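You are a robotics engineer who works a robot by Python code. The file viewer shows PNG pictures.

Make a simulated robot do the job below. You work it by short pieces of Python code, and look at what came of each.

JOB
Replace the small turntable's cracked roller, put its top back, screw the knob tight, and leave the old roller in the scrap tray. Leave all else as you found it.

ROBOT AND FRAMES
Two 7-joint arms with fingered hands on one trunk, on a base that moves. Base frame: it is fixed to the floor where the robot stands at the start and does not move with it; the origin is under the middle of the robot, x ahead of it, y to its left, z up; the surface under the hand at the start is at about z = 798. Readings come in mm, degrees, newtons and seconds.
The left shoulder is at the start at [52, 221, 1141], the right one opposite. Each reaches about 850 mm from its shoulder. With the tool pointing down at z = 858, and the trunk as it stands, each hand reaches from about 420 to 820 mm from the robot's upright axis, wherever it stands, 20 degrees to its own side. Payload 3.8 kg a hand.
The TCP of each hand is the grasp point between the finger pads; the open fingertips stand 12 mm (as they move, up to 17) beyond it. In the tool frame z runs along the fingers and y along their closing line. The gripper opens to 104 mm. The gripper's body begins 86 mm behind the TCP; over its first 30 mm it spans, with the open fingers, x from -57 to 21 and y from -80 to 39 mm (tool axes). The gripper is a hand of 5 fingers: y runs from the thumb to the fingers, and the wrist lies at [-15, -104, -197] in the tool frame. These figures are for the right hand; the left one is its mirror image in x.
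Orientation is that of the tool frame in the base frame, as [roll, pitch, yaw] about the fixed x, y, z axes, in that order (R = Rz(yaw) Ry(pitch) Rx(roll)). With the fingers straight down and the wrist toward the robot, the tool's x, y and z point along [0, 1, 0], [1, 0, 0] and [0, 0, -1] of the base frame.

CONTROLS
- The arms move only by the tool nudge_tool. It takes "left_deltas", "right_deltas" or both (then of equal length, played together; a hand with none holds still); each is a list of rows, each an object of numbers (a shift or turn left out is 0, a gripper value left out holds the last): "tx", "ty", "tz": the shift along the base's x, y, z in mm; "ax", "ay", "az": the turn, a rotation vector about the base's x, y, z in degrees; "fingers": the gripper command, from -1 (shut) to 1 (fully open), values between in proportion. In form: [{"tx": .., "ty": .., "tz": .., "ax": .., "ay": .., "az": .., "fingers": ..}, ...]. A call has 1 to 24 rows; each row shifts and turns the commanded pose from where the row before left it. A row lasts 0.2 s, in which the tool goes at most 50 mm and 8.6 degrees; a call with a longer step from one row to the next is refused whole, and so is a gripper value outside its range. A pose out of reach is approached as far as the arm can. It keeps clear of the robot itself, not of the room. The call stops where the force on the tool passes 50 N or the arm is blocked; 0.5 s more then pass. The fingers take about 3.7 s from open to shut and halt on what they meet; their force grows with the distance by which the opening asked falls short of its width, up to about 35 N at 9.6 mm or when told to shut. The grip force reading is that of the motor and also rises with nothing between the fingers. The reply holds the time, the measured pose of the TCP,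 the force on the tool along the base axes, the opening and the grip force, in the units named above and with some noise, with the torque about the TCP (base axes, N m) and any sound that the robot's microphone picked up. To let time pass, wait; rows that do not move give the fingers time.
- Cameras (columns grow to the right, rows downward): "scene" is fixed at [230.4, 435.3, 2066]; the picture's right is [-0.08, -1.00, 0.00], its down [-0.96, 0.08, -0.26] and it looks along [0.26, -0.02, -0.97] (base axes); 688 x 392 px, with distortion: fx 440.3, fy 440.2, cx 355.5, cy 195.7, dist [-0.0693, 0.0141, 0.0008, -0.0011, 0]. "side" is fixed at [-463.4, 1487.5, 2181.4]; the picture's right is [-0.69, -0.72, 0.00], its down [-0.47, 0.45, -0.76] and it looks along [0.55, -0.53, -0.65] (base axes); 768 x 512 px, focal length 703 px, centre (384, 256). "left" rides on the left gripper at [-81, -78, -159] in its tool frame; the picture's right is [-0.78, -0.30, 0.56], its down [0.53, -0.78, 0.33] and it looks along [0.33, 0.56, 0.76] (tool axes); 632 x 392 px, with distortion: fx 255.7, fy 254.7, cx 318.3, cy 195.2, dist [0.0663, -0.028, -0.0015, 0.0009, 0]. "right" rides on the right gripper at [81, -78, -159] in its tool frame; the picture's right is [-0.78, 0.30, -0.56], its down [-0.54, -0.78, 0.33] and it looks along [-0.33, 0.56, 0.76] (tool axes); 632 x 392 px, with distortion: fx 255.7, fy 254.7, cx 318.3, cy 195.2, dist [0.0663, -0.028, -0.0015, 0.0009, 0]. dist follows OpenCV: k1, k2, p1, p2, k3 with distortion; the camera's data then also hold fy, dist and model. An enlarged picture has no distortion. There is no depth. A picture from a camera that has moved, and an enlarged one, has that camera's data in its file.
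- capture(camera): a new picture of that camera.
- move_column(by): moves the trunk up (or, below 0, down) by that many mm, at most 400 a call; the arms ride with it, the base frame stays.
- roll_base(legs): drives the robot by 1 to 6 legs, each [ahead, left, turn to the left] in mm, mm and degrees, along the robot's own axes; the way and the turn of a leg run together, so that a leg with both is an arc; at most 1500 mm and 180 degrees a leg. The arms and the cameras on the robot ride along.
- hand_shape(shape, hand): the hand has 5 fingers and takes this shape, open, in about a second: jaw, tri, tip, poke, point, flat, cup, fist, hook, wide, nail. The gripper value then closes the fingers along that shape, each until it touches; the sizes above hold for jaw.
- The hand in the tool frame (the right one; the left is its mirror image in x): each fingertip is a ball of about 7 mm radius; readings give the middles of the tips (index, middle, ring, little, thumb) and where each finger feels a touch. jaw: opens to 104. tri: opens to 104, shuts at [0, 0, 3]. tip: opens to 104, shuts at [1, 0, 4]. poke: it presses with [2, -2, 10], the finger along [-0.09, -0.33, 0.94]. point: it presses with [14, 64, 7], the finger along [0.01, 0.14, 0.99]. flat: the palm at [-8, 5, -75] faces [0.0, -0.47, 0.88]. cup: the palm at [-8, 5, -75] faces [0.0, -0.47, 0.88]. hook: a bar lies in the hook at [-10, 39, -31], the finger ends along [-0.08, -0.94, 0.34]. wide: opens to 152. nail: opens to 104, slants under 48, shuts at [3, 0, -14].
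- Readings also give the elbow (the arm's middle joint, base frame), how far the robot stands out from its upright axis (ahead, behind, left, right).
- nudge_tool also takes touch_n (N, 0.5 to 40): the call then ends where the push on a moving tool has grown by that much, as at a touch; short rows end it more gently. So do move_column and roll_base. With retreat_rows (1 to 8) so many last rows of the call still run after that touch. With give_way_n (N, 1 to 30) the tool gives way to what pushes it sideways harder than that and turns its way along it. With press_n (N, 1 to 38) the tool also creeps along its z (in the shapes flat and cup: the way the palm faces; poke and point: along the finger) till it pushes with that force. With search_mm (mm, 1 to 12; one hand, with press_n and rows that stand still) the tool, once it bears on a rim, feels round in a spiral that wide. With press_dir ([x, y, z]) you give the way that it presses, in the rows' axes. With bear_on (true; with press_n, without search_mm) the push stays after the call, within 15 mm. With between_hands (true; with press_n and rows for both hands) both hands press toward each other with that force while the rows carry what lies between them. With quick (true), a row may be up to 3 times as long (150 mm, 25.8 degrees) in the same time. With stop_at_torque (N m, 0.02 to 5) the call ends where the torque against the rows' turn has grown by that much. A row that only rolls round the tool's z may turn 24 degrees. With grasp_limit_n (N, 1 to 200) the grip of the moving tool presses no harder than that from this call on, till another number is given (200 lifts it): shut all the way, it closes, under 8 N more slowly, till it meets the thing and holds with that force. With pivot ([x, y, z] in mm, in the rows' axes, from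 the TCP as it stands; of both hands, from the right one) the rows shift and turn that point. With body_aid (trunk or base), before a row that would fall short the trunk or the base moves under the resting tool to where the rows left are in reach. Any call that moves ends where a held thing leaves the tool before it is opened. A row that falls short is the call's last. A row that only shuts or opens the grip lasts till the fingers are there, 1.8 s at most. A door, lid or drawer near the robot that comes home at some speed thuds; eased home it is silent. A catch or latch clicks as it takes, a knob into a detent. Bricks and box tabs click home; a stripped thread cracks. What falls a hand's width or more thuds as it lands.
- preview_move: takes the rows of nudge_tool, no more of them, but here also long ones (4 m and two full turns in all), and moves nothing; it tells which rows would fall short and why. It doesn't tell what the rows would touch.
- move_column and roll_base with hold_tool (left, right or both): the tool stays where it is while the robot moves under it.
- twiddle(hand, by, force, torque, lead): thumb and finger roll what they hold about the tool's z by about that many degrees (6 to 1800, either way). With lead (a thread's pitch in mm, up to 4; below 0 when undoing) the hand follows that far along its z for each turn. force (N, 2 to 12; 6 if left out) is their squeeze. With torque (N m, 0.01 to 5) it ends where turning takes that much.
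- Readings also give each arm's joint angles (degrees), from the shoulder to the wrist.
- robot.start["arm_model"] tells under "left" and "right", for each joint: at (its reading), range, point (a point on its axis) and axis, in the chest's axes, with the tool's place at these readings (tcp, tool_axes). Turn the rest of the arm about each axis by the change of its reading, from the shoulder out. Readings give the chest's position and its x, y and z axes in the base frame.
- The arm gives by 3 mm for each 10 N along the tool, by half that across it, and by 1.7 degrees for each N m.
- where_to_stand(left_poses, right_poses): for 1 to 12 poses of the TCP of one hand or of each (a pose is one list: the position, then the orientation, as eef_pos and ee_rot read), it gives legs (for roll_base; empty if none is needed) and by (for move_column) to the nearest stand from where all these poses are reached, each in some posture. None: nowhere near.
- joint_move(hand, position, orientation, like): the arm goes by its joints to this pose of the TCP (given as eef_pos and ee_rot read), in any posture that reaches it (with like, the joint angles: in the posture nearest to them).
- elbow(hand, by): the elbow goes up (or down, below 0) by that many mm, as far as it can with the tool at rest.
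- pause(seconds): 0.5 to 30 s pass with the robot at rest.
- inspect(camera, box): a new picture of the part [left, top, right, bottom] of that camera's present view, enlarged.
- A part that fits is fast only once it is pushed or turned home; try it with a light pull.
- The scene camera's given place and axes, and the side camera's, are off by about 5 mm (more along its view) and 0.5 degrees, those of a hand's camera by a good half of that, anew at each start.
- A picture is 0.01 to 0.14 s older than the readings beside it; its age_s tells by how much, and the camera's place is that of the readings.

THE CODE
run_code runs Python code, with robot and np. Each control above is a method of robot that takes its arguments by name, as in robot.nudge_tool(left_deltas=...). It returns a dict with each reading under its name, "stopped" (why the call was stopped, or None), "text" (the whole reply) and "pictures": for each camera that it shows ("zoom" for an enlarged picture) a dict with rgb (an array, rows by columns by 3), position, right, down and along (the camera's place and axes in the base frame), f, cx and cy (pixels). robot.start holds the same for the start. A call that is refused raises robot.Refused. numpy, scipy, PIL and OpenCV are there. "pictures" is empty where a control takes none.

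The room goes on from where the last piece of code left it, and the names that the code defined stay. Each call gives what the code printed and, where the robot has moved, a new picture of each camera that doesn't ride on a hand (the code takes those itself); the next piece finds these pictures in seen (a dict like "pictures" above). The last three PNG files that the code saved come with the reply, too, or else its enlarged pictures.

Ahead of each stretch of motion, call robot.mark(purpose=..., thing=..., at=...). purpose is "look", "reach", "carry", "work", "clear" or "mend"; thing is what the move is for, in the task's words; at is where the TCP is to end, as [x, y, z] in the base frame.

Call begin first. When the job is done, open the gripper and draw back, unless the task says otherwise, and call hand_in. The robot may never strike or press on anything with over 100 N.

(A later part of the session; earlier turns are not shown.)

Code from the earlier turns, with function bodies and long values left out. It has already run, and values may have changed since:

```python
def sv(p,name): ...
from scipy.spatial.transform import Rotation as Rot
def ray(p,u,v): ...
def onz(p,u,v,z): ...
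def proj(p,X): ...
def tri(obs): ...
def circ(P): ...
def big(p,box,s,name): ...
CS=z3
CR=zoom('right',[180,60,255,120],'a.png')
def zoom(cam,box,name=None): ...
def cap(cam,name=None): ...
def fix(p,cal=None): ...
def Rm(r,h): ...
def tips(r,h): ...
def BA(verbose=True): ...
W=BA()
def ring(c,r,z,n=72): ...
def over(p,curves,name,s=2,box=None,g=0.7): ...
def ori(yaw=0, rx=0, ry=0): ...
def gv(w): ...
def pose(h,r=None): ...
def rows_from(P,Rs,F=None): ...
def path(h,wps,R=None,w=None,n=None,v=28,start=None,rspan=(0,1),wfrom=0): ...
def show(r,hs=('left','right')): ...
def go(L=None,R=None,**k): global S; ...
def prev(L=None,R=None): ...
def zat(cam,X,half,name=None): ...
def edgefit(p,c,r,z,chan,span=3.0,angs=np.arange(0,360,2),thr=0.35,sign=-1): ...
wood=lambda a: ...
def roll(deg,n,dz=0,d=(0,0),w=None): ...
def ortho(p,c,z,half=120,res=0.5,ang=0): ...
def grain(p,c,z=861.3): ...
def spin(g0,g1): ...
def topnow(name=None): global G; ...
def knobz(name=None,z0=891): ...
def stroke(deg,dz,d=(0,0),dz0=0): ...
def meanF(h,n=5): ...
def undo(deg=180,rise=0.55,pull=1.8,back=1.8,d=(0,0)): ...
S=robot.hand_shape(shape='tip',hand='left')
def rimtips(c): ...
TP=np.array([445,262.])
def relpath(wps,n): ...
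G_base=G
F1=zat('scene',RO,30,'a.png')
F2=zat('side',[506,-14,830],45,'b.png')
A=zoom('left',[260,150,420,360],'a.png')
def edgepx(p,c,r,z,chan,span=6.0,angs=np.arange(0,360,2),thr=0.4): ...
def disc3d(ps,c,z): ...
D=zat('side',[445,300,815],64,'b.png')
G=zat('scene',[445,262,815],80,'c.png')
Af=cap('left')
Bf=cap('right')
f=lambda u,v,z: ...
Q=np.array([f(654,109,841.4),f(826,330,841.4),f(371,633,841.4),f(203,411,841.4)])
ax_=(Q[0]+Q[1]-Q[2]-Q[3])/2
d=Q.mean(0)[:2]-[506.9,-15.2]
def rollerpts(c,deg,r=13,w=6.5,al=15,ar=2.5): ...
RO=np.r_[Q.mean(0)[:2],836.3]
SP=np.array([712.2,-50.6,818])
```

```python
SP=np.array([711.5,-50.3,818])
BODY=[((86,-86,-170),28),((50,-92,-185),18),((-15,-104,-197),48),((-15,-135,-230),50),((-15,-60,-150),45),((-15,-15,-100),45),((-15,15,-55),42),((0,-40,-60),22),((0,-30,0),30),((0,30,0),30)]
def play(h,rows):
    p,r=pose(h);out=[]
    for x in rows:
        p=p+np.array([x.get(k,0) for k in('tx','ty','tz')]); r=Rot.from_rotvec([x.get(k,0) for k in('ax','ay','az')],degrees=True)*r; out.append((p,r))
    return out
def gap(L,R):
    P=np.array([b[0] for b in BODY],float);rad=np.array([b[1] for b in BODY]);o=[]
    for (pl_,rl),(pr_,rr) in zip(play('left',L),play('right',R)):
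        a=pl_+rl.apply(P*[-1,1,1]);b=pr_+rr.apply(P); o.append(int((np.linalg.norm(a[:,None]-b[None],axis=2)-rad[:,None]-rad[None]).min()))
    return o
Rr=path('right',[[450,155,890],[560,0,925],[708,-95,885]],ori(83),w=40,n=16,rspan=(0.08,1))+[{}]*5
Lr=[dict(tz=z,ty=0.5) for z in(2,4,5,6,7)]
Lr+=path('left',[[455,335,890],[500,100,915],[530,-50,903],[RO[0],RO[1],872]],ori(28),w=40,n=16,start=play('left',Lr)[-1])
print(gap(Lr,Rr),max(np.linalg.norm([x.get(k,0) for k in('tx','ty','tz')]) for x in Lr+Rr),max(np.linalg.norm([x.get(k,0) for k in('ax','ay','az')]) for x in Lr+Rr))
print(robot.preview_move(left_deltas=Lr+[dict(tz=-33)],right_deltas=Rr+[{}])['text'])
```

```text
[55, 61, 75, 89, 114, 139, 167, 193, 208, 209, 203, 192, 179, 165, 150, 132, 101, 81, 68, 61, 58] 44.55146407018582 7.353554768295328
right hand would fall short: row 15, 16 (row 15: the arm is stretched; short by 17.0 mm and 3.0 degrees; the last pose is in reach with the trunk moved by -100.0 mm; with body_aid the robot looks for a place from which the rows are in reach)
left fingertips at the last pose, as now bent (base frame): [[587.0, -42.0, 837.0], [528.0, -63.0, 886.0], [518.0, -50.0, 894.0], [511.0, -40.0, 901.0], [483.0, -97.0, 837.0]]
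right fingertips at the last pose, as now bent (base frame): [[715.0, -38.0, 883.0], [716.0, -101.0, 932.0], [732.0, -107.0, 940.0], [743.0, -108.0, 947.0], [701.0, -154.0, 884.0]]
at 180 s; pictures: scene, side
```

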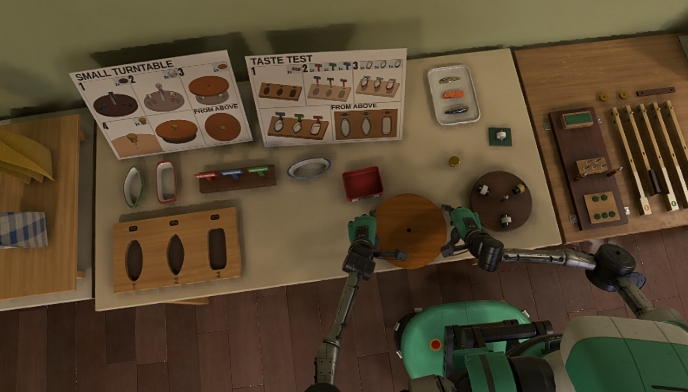

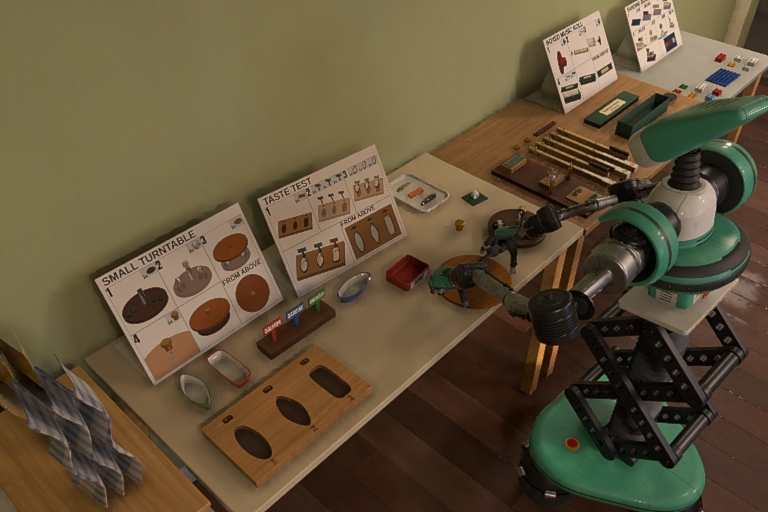

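```python
for lean in (8,11,14,17):
    Rr=path('right',[[450,155,890],[560,0,925],[700,-95,885]],ori(83,-lean),w=40,n=16,rspan=(0.08,1))
    Rr+=path('right',[[709,-52,855],[SP[0]-1,SP[1],821]],n=6,start=play('right',Rr)[-1])
    print(lean,ori(83,-lean).apply([0,0,1]),robot.preview_move(right_deltas=Rr)['text'].split('\n')[0])
```

```text
8 [ 0.14 -0.02 -0.99] right hand would fall short: row 17, 18, 19, 21 (row 17: the arm is stretched; short by 11.0 mm and 0.0 degrees; the last pose is in reach with the trunk moved by -150.0 mm; with body_aid the robot looks for a place from which the rows are in reach)
11 [ 0.19 -0.02 -0.98] right hand would fall short: row 19, 20, 21 (row 19: the arm is stretched; short by 14.0 mm and 0.0 degrees; the last pose is in reach with the trunk moved by -150.0 mm; with body_aid the robot looks for a place from which the rows are in reach)
14 [ 0.24 -0.03 -0.97] right hand would fall short: row 21 (row 21: the arm is stretched; short by 8.0 mm and 0.0 degrees; the last pose is in reach with the trunk moved by -100.0 mm; with body_aid the robot looks for a place from which the rows are in reach)
17 [ 0.29 -0.04 -0.96] every row is in reach
at 183 s; pictures: scene, side
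```

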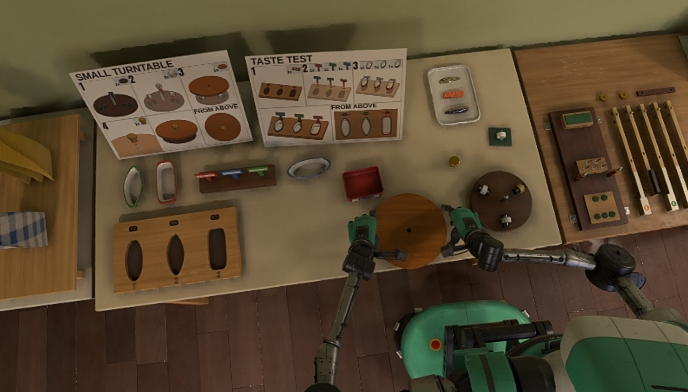

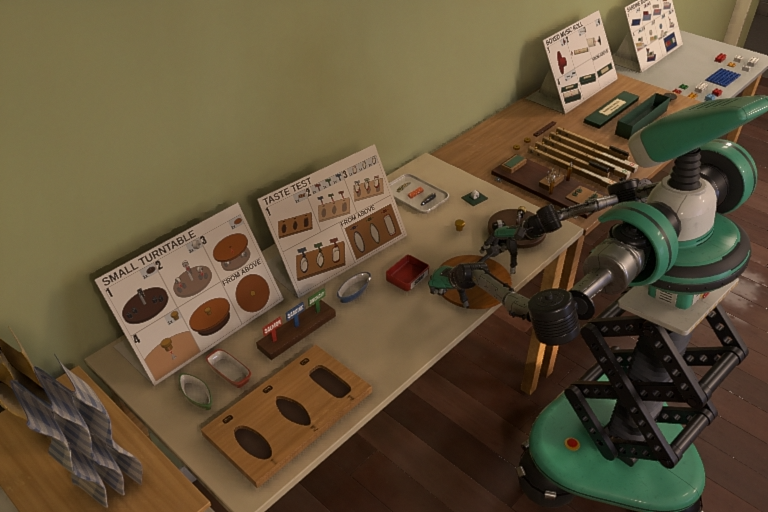

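```python
for wp,yaw,lean in (([700,-130,900],70,8),([715,-150,905],83,14),([690,-140,900],60,4),([725,-190,915],83,19)):
    Rr=path('right',[[450,155,890],[560,0,925],wp],ori(yaw,-lean),w=40,n=16,rspan=(0.08,1))+[{}]*5
    L2=Lr+[dict(tz=-33),dict(tz=70)];R2=Rr+[{},{}]
    print(wp,gap(L2,R2),robot.preview_move(left_deltas=L2,right_deltas=R2)['text'].split('\n')[0])
```

```text
[700, -130, 900] [55, 61, 73, 84, 106, 127, 152, 176, 188, 189, 183, 172, 158, 142, 123, 100, 65, 40, 26, 17, 15, 28, 17] every row is in reach
[715, -150, 905] [55, 62, 74, 87, 113, 138, 168, 195, 210, 215, 214, 208, 197, 184, 167, 144, 106, 76, 55, 40, 32, 41, 37] every row is in reach
[690, -140, 900] [55, 61, 72, 83, 105, 125, 149, 171, 182, 183, 176, 165, 150, 132, 113, 89, 55, 31, 18, 12, 13, 29, 11] every row is in reach
[725, -190, 915] [55, 63, 74, 88, 117, 146, 179, 207, 223, 232, 235, 232, 224, 213, 197, 174, 134, 101, 78, 61, 52, 58, 56] every row is in reach
at 185 s; pictures: scene, side
```

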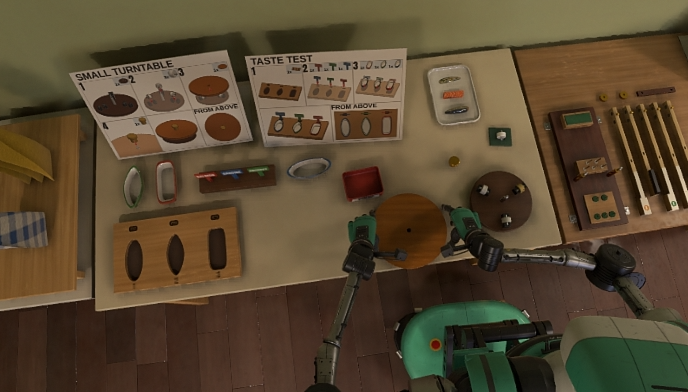

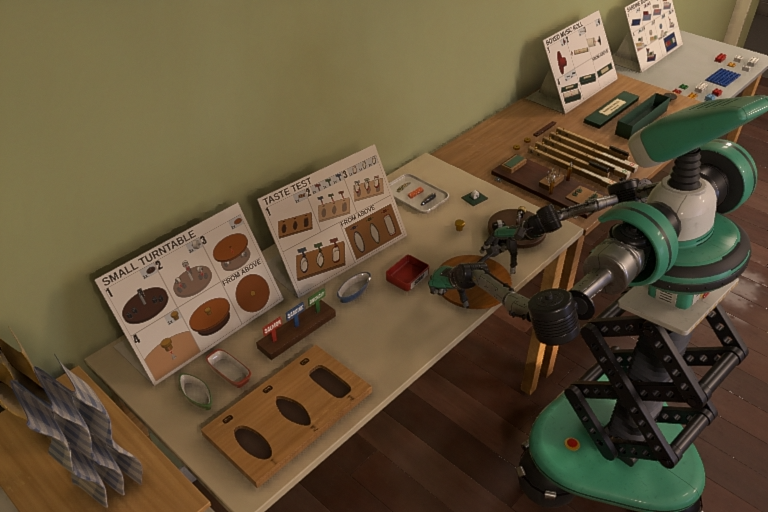

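```python
Rr=path('right',[[450,155,890],[560,0,925],[725,-190,915]],ori(83,-19),w=38,n=16,rspan=(0.08,1),wfrom=2)+[{}]*5
robot.mark(purpose='reach',thing='cracked roller',at=[RO[0],RO[1],839])
go(L=Lr,R=Rr); print(S['left_fingertips'],S['left_joint angles'],S['left_elbow'],S['right_elbow'])
A=zat('left',RO,70); over(A,rollerpts(RO,-62,w=6,ar=3)+[Q],'a.png'); Af=cap('left','b.png'); G=zat('scene',[445,262,815],80); print(edgefit(G,[446,266],110,811,wood))
```

```text
Traceback (most recent call last):
  File "code57", line 4, in <module>
    go(L=Lr,R=Rr); print(S['left_fingertips'],S['left_joint angles'],S['left_elbow'],S['right_elbow'])
    ~~^^^^^^^^^^^
  File "code13", line 39, in go
    S=robot.nudge_tool(**a,**k); show(S,[h for h,x in(('left',L),('right',R)) if x]); return S
Refused: row 7 steps farther than a row can; nothing moved
at 185 s; pictures: scene, side
```

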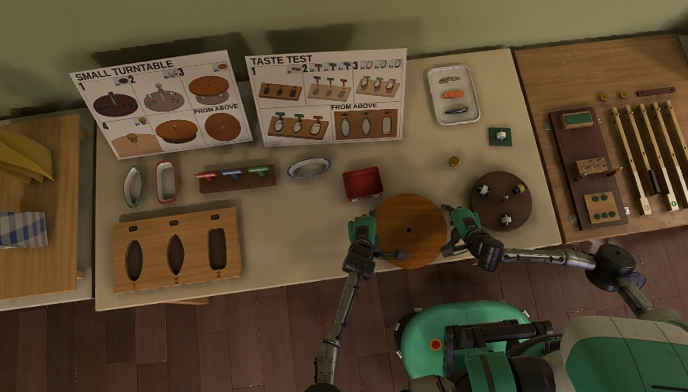

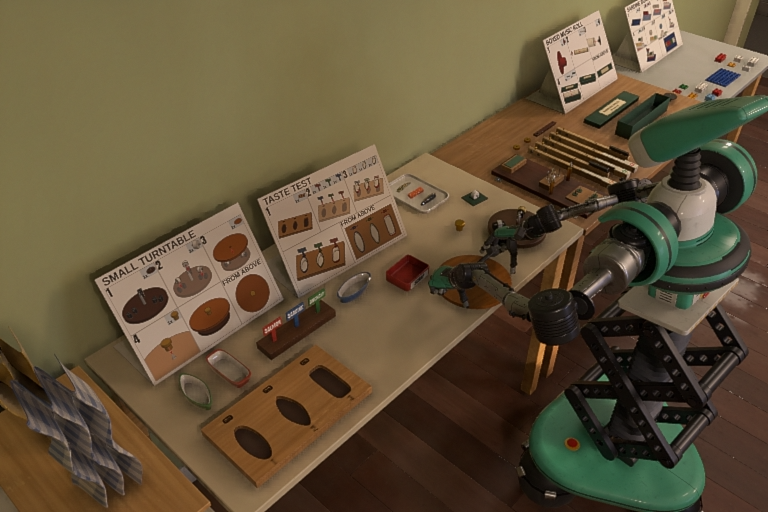

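```python
Rr=path('right',[[450,155,890],[560,0,925],[725,-190,915]],ori(83,-19),w=38,n=18,rspan=(0.08,1),wfrom=2)+[{}]*3
print(gap(Lr,Rr))
robot.mark(purpose='reach',thing='cracked roller',at=[RO[0],RO[1],839])
go(L=Lr,R=Rr); print(S['left_fingertips'],S['left_joint angles'],S['left_elbow'],S['right_elbow'])
A=zat('left',RO,70); over(A,rollerpts(RO,-62,w=6,ar=3)+[Q],'a.png'); Af=cap('left','b.png'); G=zat('scene',[445,262,815],80); print(edgefit(G,[446,266],110,811,wood))
```

```text
[55, 61, 70, 80, 98, 116, 138, 161, 176, 180, 179, 173, 164, 155, 145, 130, 115, 101, 78, 61, 52]
t 189.9 stopped: None
left [534.1 -67.7 872. ] [-180.     0.1  118.1] [0.8 0.4 1. ] [0.05 0.   0.  ] 36.8 0.0
right [ 723.9 -190.9  914.4] [-180.    19.2  172.8] [ 0.1 -0.2  0.3] [-0.01  0.01  0.  ] 37.5 0.0
  > left joints allow a turn about the tool's z of: [170.0, -60.0]
  > right joints allow a turn about the tool's z of: [170.0, 0.0]
[[0.7, 27.4, 4.2], [9.2, -3.9, -46.9], [25.0, -7.7, -54.6], [36.0, -8.7, -62.4], [0.6, -27.9, 3.0]] [97.7, 2.9, -100.9, 82.0, 55.6, -91.3, 110.4] [344.9, 207.0, 1130.4] [331.5, -299.1, 1097.2]
(array([445.71, 265.97, 110.54]), 159, 0.2160663764716304)
at 190 s; pictures: scene, side, a.png, b.png
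```

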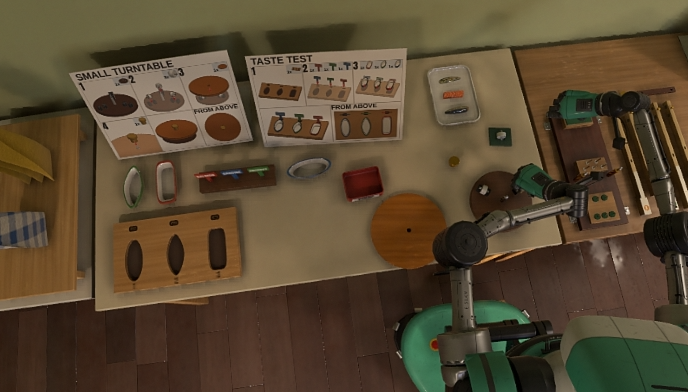

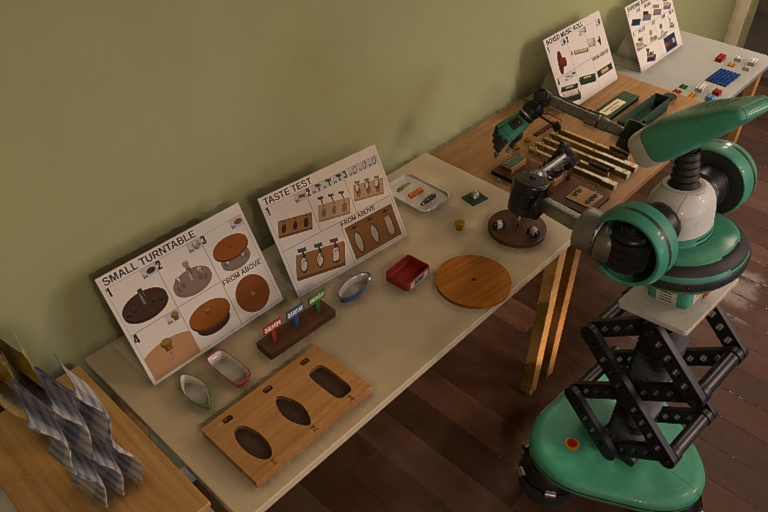

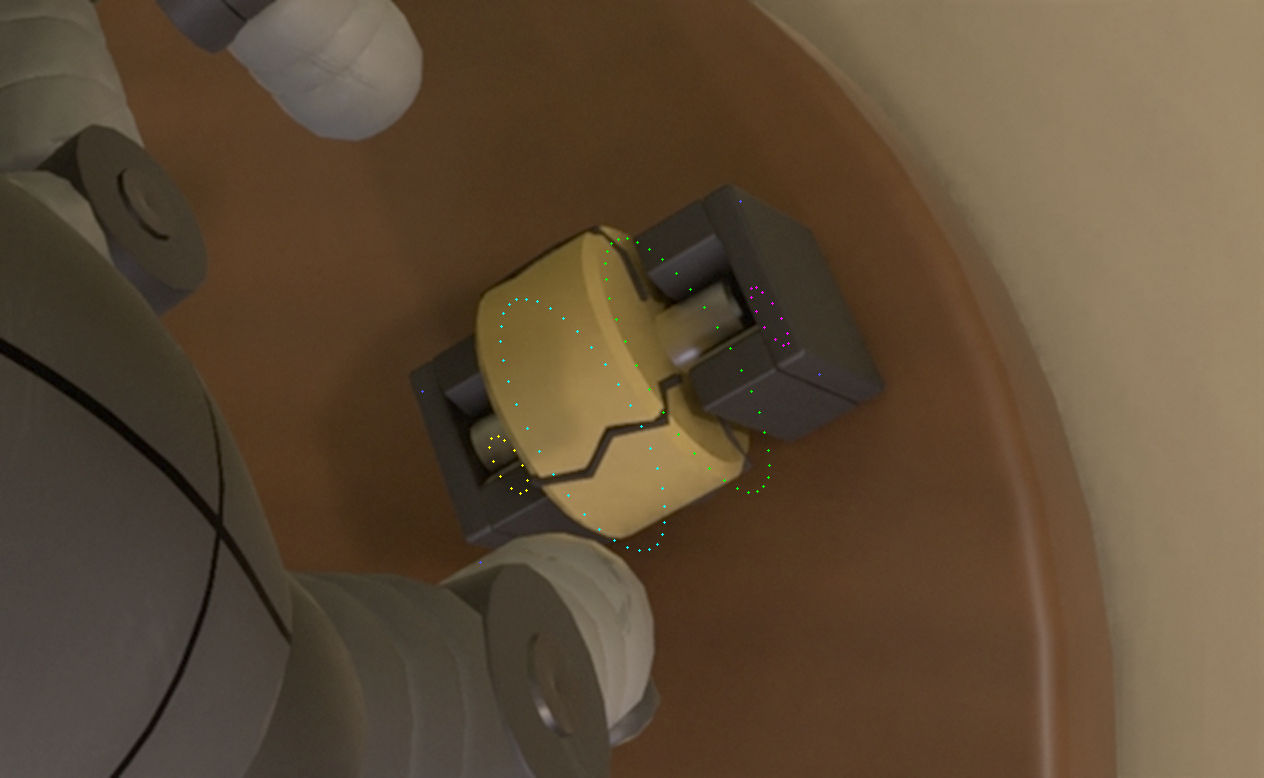

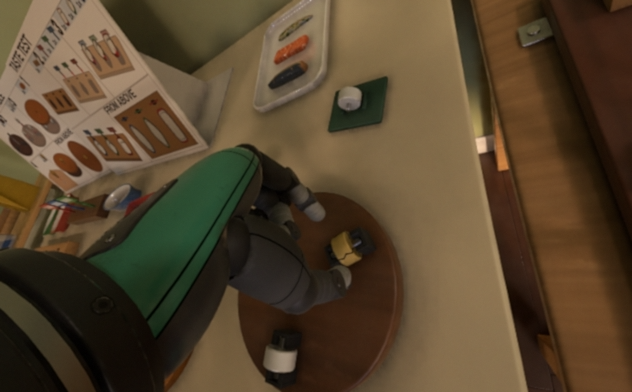

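```python
h2=lambda u,v,s=2,o=(0,0):(o[0]+(u+.5)/s-.5,o[1]+(v+.5)/s-.5)
pa=[h2(*x) for x in [(728,183),(805,354),(467,541),(410,374)]]
ps=[h2(*x,4,(230,110)) for x in [(654,109),(826,330),(371,633),(203,411)]]
QA=np.array([onz(fix(A),*x,841.4) for x in pa]); print(QA,QA.mean(0))
for a,b in zip(pa,ps): print(tri([(fix(A),*a),(fix(F1),*b)]))
A_ro=A
print(proj(fix(A),tips(S,'left')[[0,4]])*2)
A2=zat('left',SP,45); over(A2,rollerpts(SP,-7,w=6,ar=3)+[np.array([W[k] for k in('cNL','cFL','cFR','cNR')])],'a.png')
D=zat('side',[506,-14,830],45,'b.png'); G=zat('scene',[506,-14,835],60,'c.png')
```

```text
[[553.66 -79.88 841.4 ]
 [537.96 -88.14 841.4 ]
 [520.51 -54.96 841.4 ]
 [535.96 -46.83 841.4 ]] [537.02 -67.45 841.4 ]
(array([552.44, -80.68, 842.82]), [0.8, 0.8])
(array([536.81, -88.93, 842.81]), [0.9, 0.9])
(array([519.41, -55.99, 842.64]), [1.0, 1.0])
(array([534.88, -47.91, 842.74]), [0.8, 0.8])
[[342.17  77.75]
 [546.32 664.8 ]]
at 190 s; pictures: a.png, b.png, c.png
```

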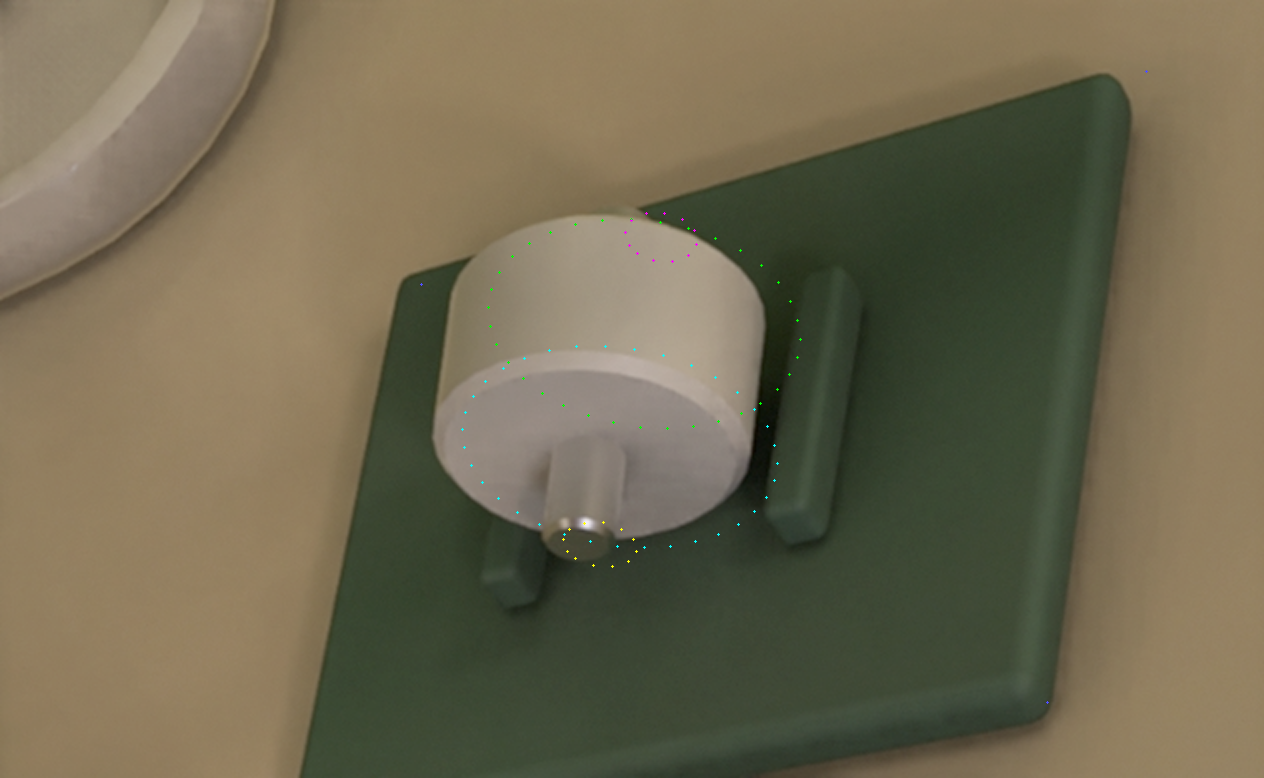

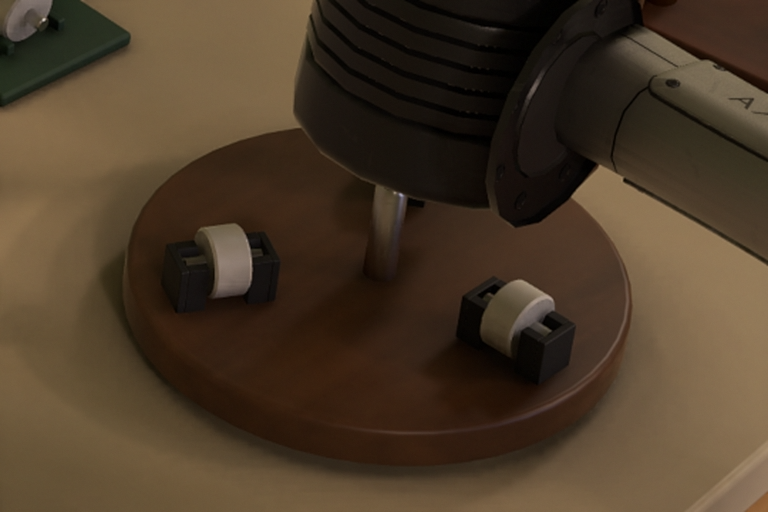

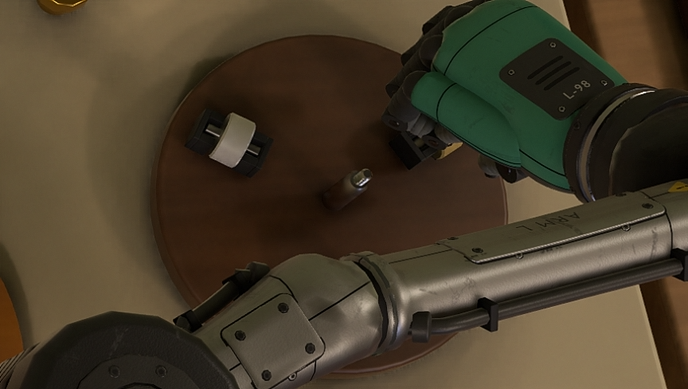

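```python
go(L=path('left',[[536.7,-68.1,855],[536.8,-68.2,840.3]],ori(28),w=35,n=5)); print(S['left_fingertips'])
A=zat('left',RO,70); over(A,rollerpts([536.6,-67.8,837],-62,w=6,ar=3)+[tips(S,'left')[[0,4]]],'a.png')
```

```text
t 191.4 stopped: None
left [538.2 -70.5 839.5] [-180.    0.  118.] [ 0.2 -0.8  0.2] [-0.04  0.01 -0.03] 33.8 0.0
  > left joints allow a turn about the tool's z of: [160.0, -50.0]
[[0.4, 24.6, 4.3], [9.2, -3.9, -46.9], [25.0, -7.7, -54.6], [36.0, -8.7, -62.4], [-0.8, -25.9, 2.8]]
at 191 s; pictures: scene, side, a.png
```

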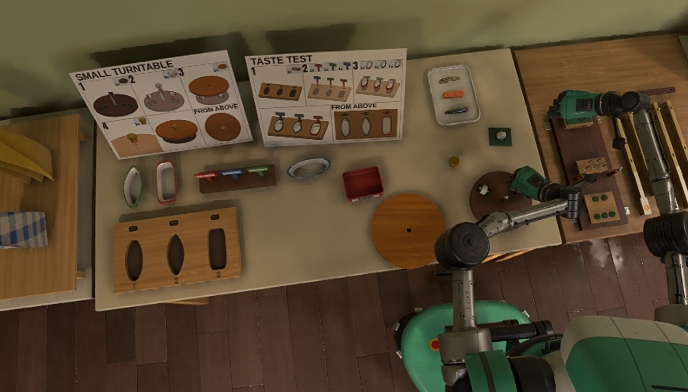

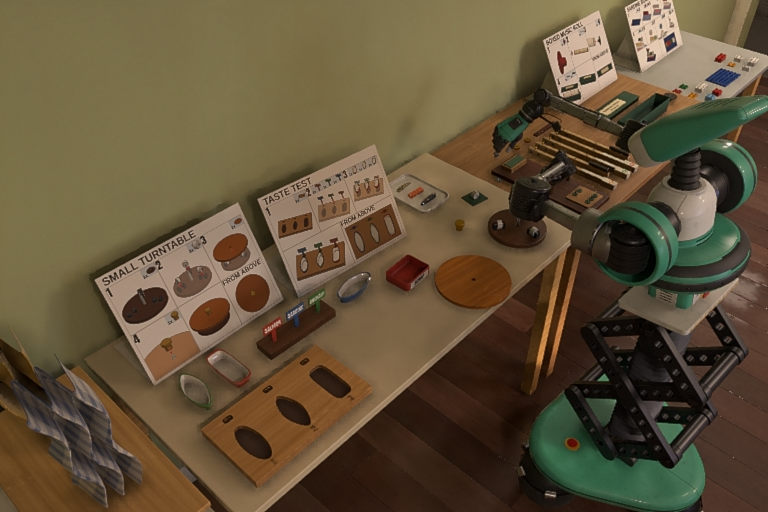

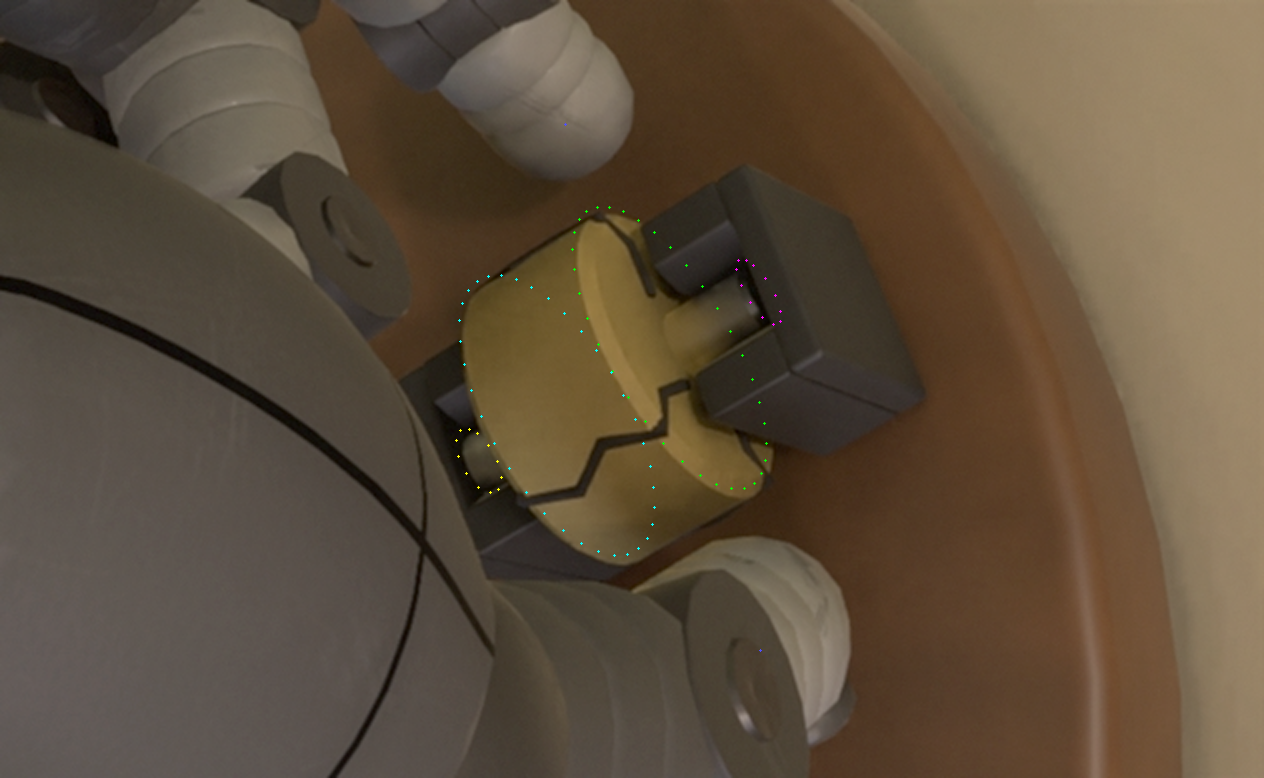

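```python
go(L=[dict(tx=-1.4,ty=2.0),dict(fingers=-1),{}],grasp_limit_n=6); print(S['left_fingertips'])
A=zat('left',RO,70,'a.png')
TR=np.array([596,384.])
if 16<S['left_grip_width']<28:
    robot.mark(purpose='carry',thing='cracked roller',at=[*TR,820])
    go(L=[dict(tz=z) for z in (2,3,5,5,5)],touch_n=3.5)
    A2=zat('left',RO,70,'b.png')
```

```text
t 193.1 stopped: None
left [537.3 -67.2 838.5] [-180.     0.1  118. ] [-0.6 -0.2 -0.3] [-0.04  0.01  0.  ] 16.7 5.9
  > left_mean force: [-0.4, -0.1, 0.16]
  > left_touch: [[0.2, 10.4, 4.3], -, -, -, [-0.6, -13.8, 2.8]]
  > right_mean force: [0.07, 0.16, 0.07]
  > left joints allow a turn about the tool's z of: [160.0, -50.0]
[[0.1, 14.8, 4.0], [7.8, -3.0, -53.3], [24.9, -6.6, -61.0], [36.6, -7.1, -67.8], [0.7, -19.3, 2.8]]
t 194.7 stopped: None
left [536.4 -67.3 858.8] [-180.     0.   118.1] [ 0.2  0.4 -1.1] [0.02 0.03 0.01] 16.7 5.8
  > left_touch: [[-0.1, 10.5, 4.2], -, -, -, [-0.5, -14.2, 2.8]]
  > left joints allow a turn about the tool's z of: [160.0, -60.0]
at 195 s; pictures: scene, side, a.png, b.png
```

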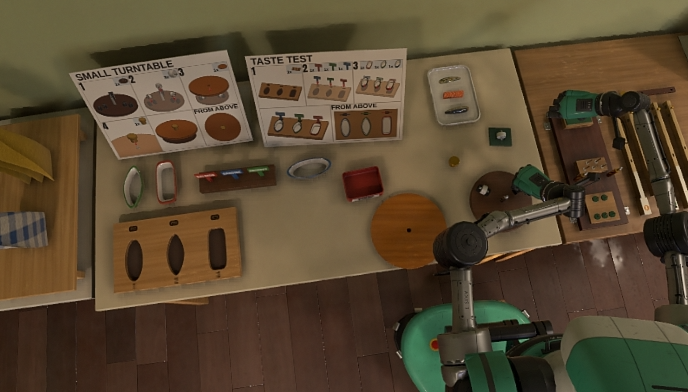

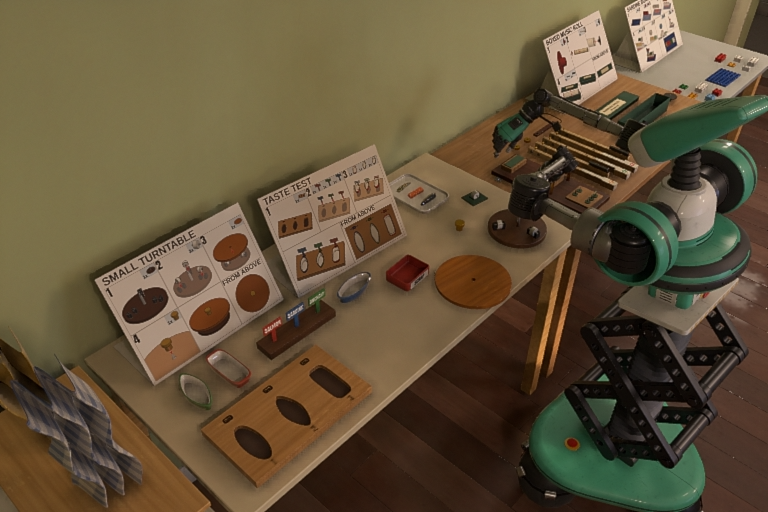

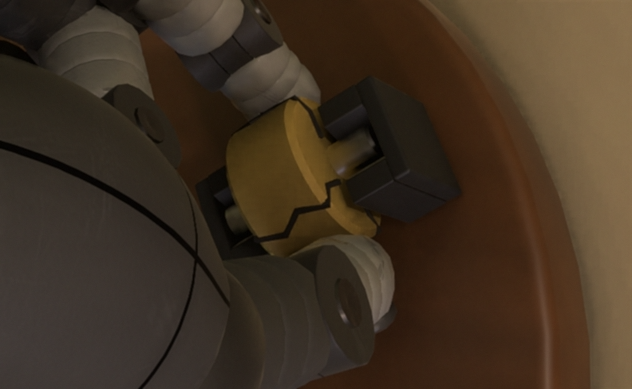

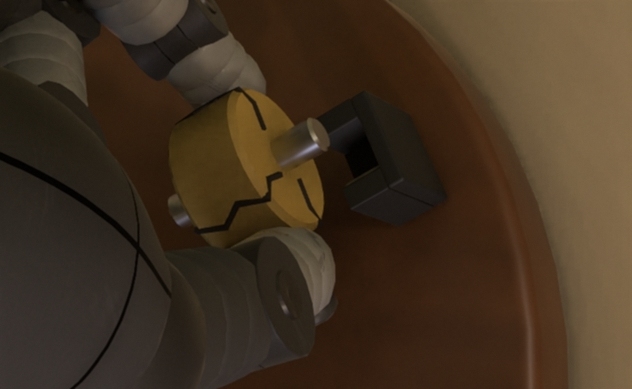

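```python
Lr=path('left',[[540,-62,895],[560,20,918],[588,300,900],[595,380,860],[*TR,826]],ori(-12),n=20)
RS=ori(83,-19)
Rr=[{}]*10+path('right',[[716,-85,885],[708,-50.3,852]],RS,w=38,n=10)
print(gap(Lr,Rr)); t=robot.preview_move(left_deltas=Lr,right_deltas=Rr)['text']; print(t.split('\n')[0])
if t.startswith('every') and min(gap(Lr,Rr))>35:
    go(L=Lr,R=Rr); print(S['right_fingertips'])
    A=zat('left',[*TR,815],130,'a.png'); B=zat('right',SP,70); over(B,rollerpts(SP,-7,w=6,ar=3)+[np.array([W[k] for k in('cNL','cFL','cFR','cNR')]),tips(S,'right')[[0,4]]],'b.png'); D=zat('side',[*TR,815],50,'c.png')
```

```text
[52, 57, 65, 83, 111, 140, 171, 204, 238, 268, 291, 309, 325, 336, 348, 359, 364, 361, 353, 348]
every row is in reach
t 199.4 stopped: None
left [596.4 384.7 826.1] [-179.8   -0.1   78.2] [0.1 0.8 0.1] [0.04 0.01 0.03] 18.6 6.2
right [708.3 -49.9 851.8] [-179.8   19.1  173.3] [-0.2  0.3  0.4] [-0.02  0.01  0.  ] 37.5 0.1
  > left_touch: [[0.6, 11.0, 4.0], -, -, -, [0.4, -14.0, 2.9]]
  > left joints allow a turn about the tool's z of: [70.0, -140.0]
  > right joints allow a turn about the tool's z of: [150.0, 0.0]
[[0.0, 25.7, 3.8], [-8.7, -3.2, -46.8], [-24.4, -6.6, -55.0], [-36.3, -7.8, -62.5], [-0.8, -27.0, 2.5]]
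at 199 s; pictures: scene, side, a.png, b.png, c.png
```

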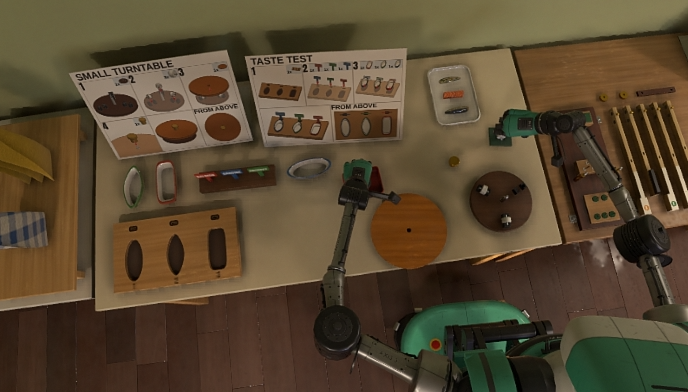

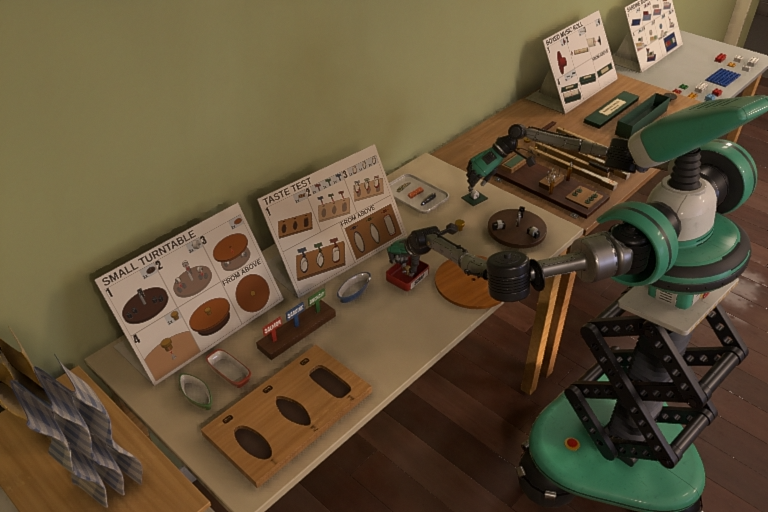

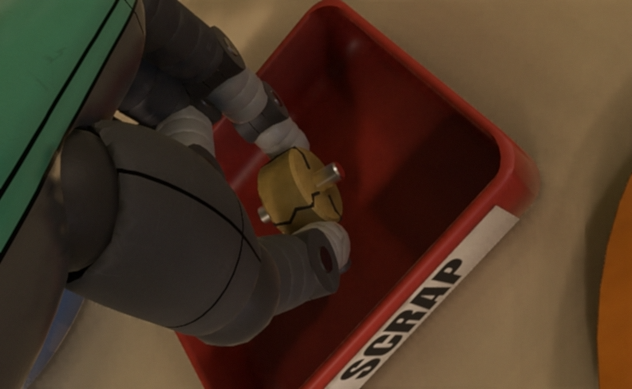

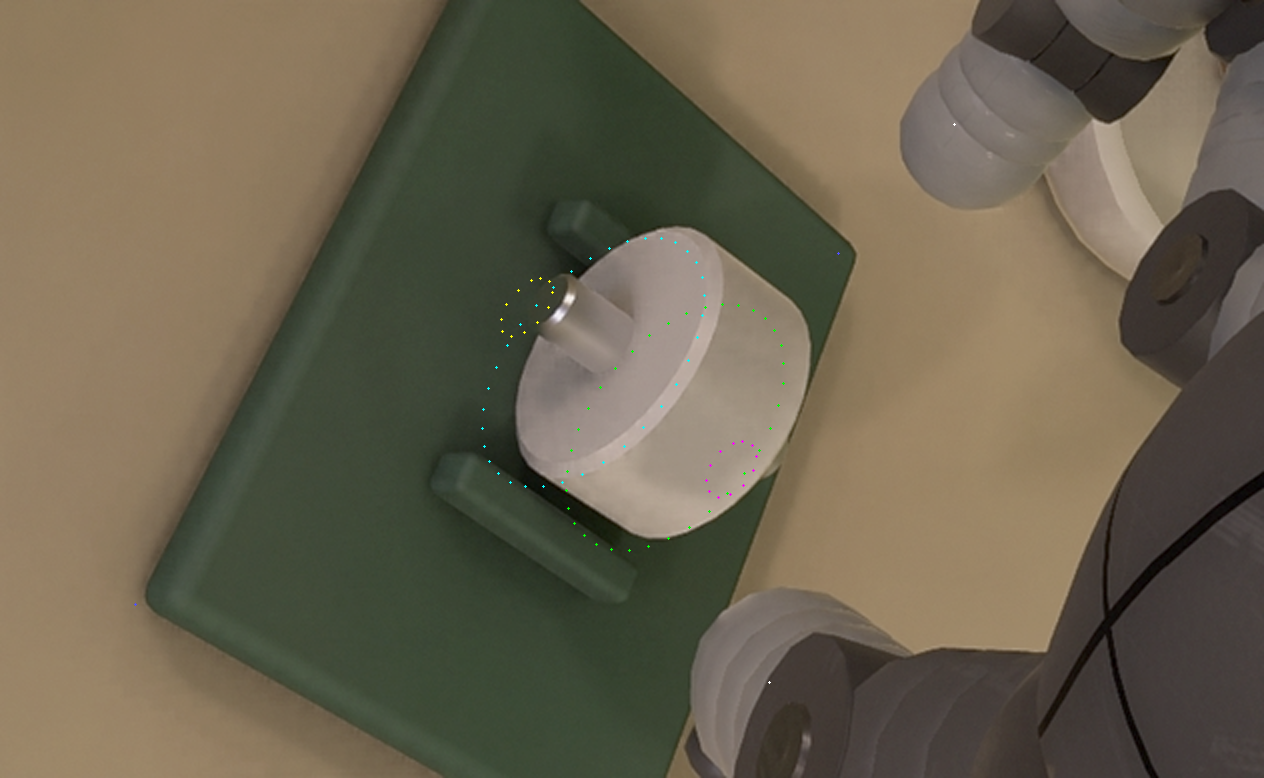

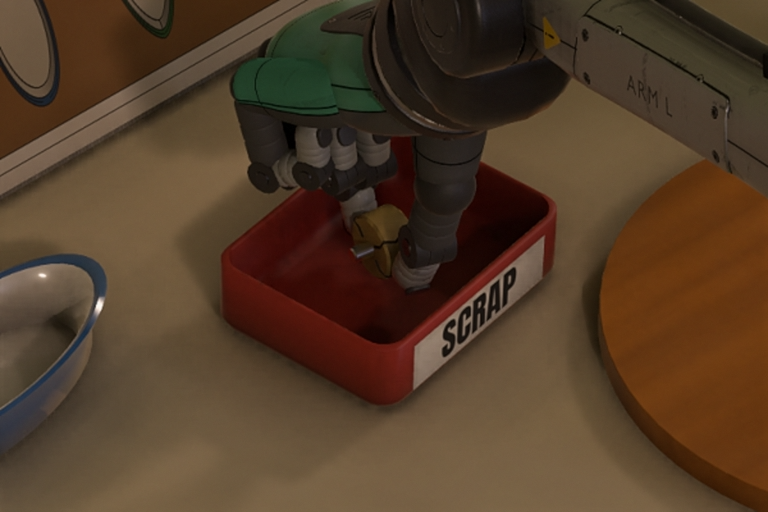

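```python
def rp(c,deg,tilt=0):
    a=np.radians(deg);b=np.radians(tilt); e=np.array([np.cos(a)*np.cos(b),np.sin(a)*np.cos(b),np.sin(b)]); t=np.array([-np.sin(a),np.cos(a),0]); n=np.cross(e,t)
    th=np.linspace(0,2*np.pi,37)[:-1,None]; ci=np.cos(th)*t+np.sin(th)*n; c=np.array(c,float)
    return [np.r_[c+e*6+13*ci],np.r_[c-e*6+13*ci],(c+e*14.6+3*ci)[::3],(c-e*14.6+3*ci)[::3]]
p,r=pose('left'); c=p+r.apply([0.3,-1.5,1.8])
A3=zat('left',c,70)
over(A3,rp(c,-102,0),'a.png',3,(180,60,440,320))
c2=np.array([536.4,-67.3,858.8])+ori(28).apply([0.3,-1.5,1.8]); over(A2,rp(c2,-62,0),'b.png',3,(120,40,380,300))
D2=zat('side',c,30); over(D2,rp(c,-102,0),'c.png',3,(260,140,520,380))
```

```text
at 199 s; pictures: a.png, b.png, c.png
```

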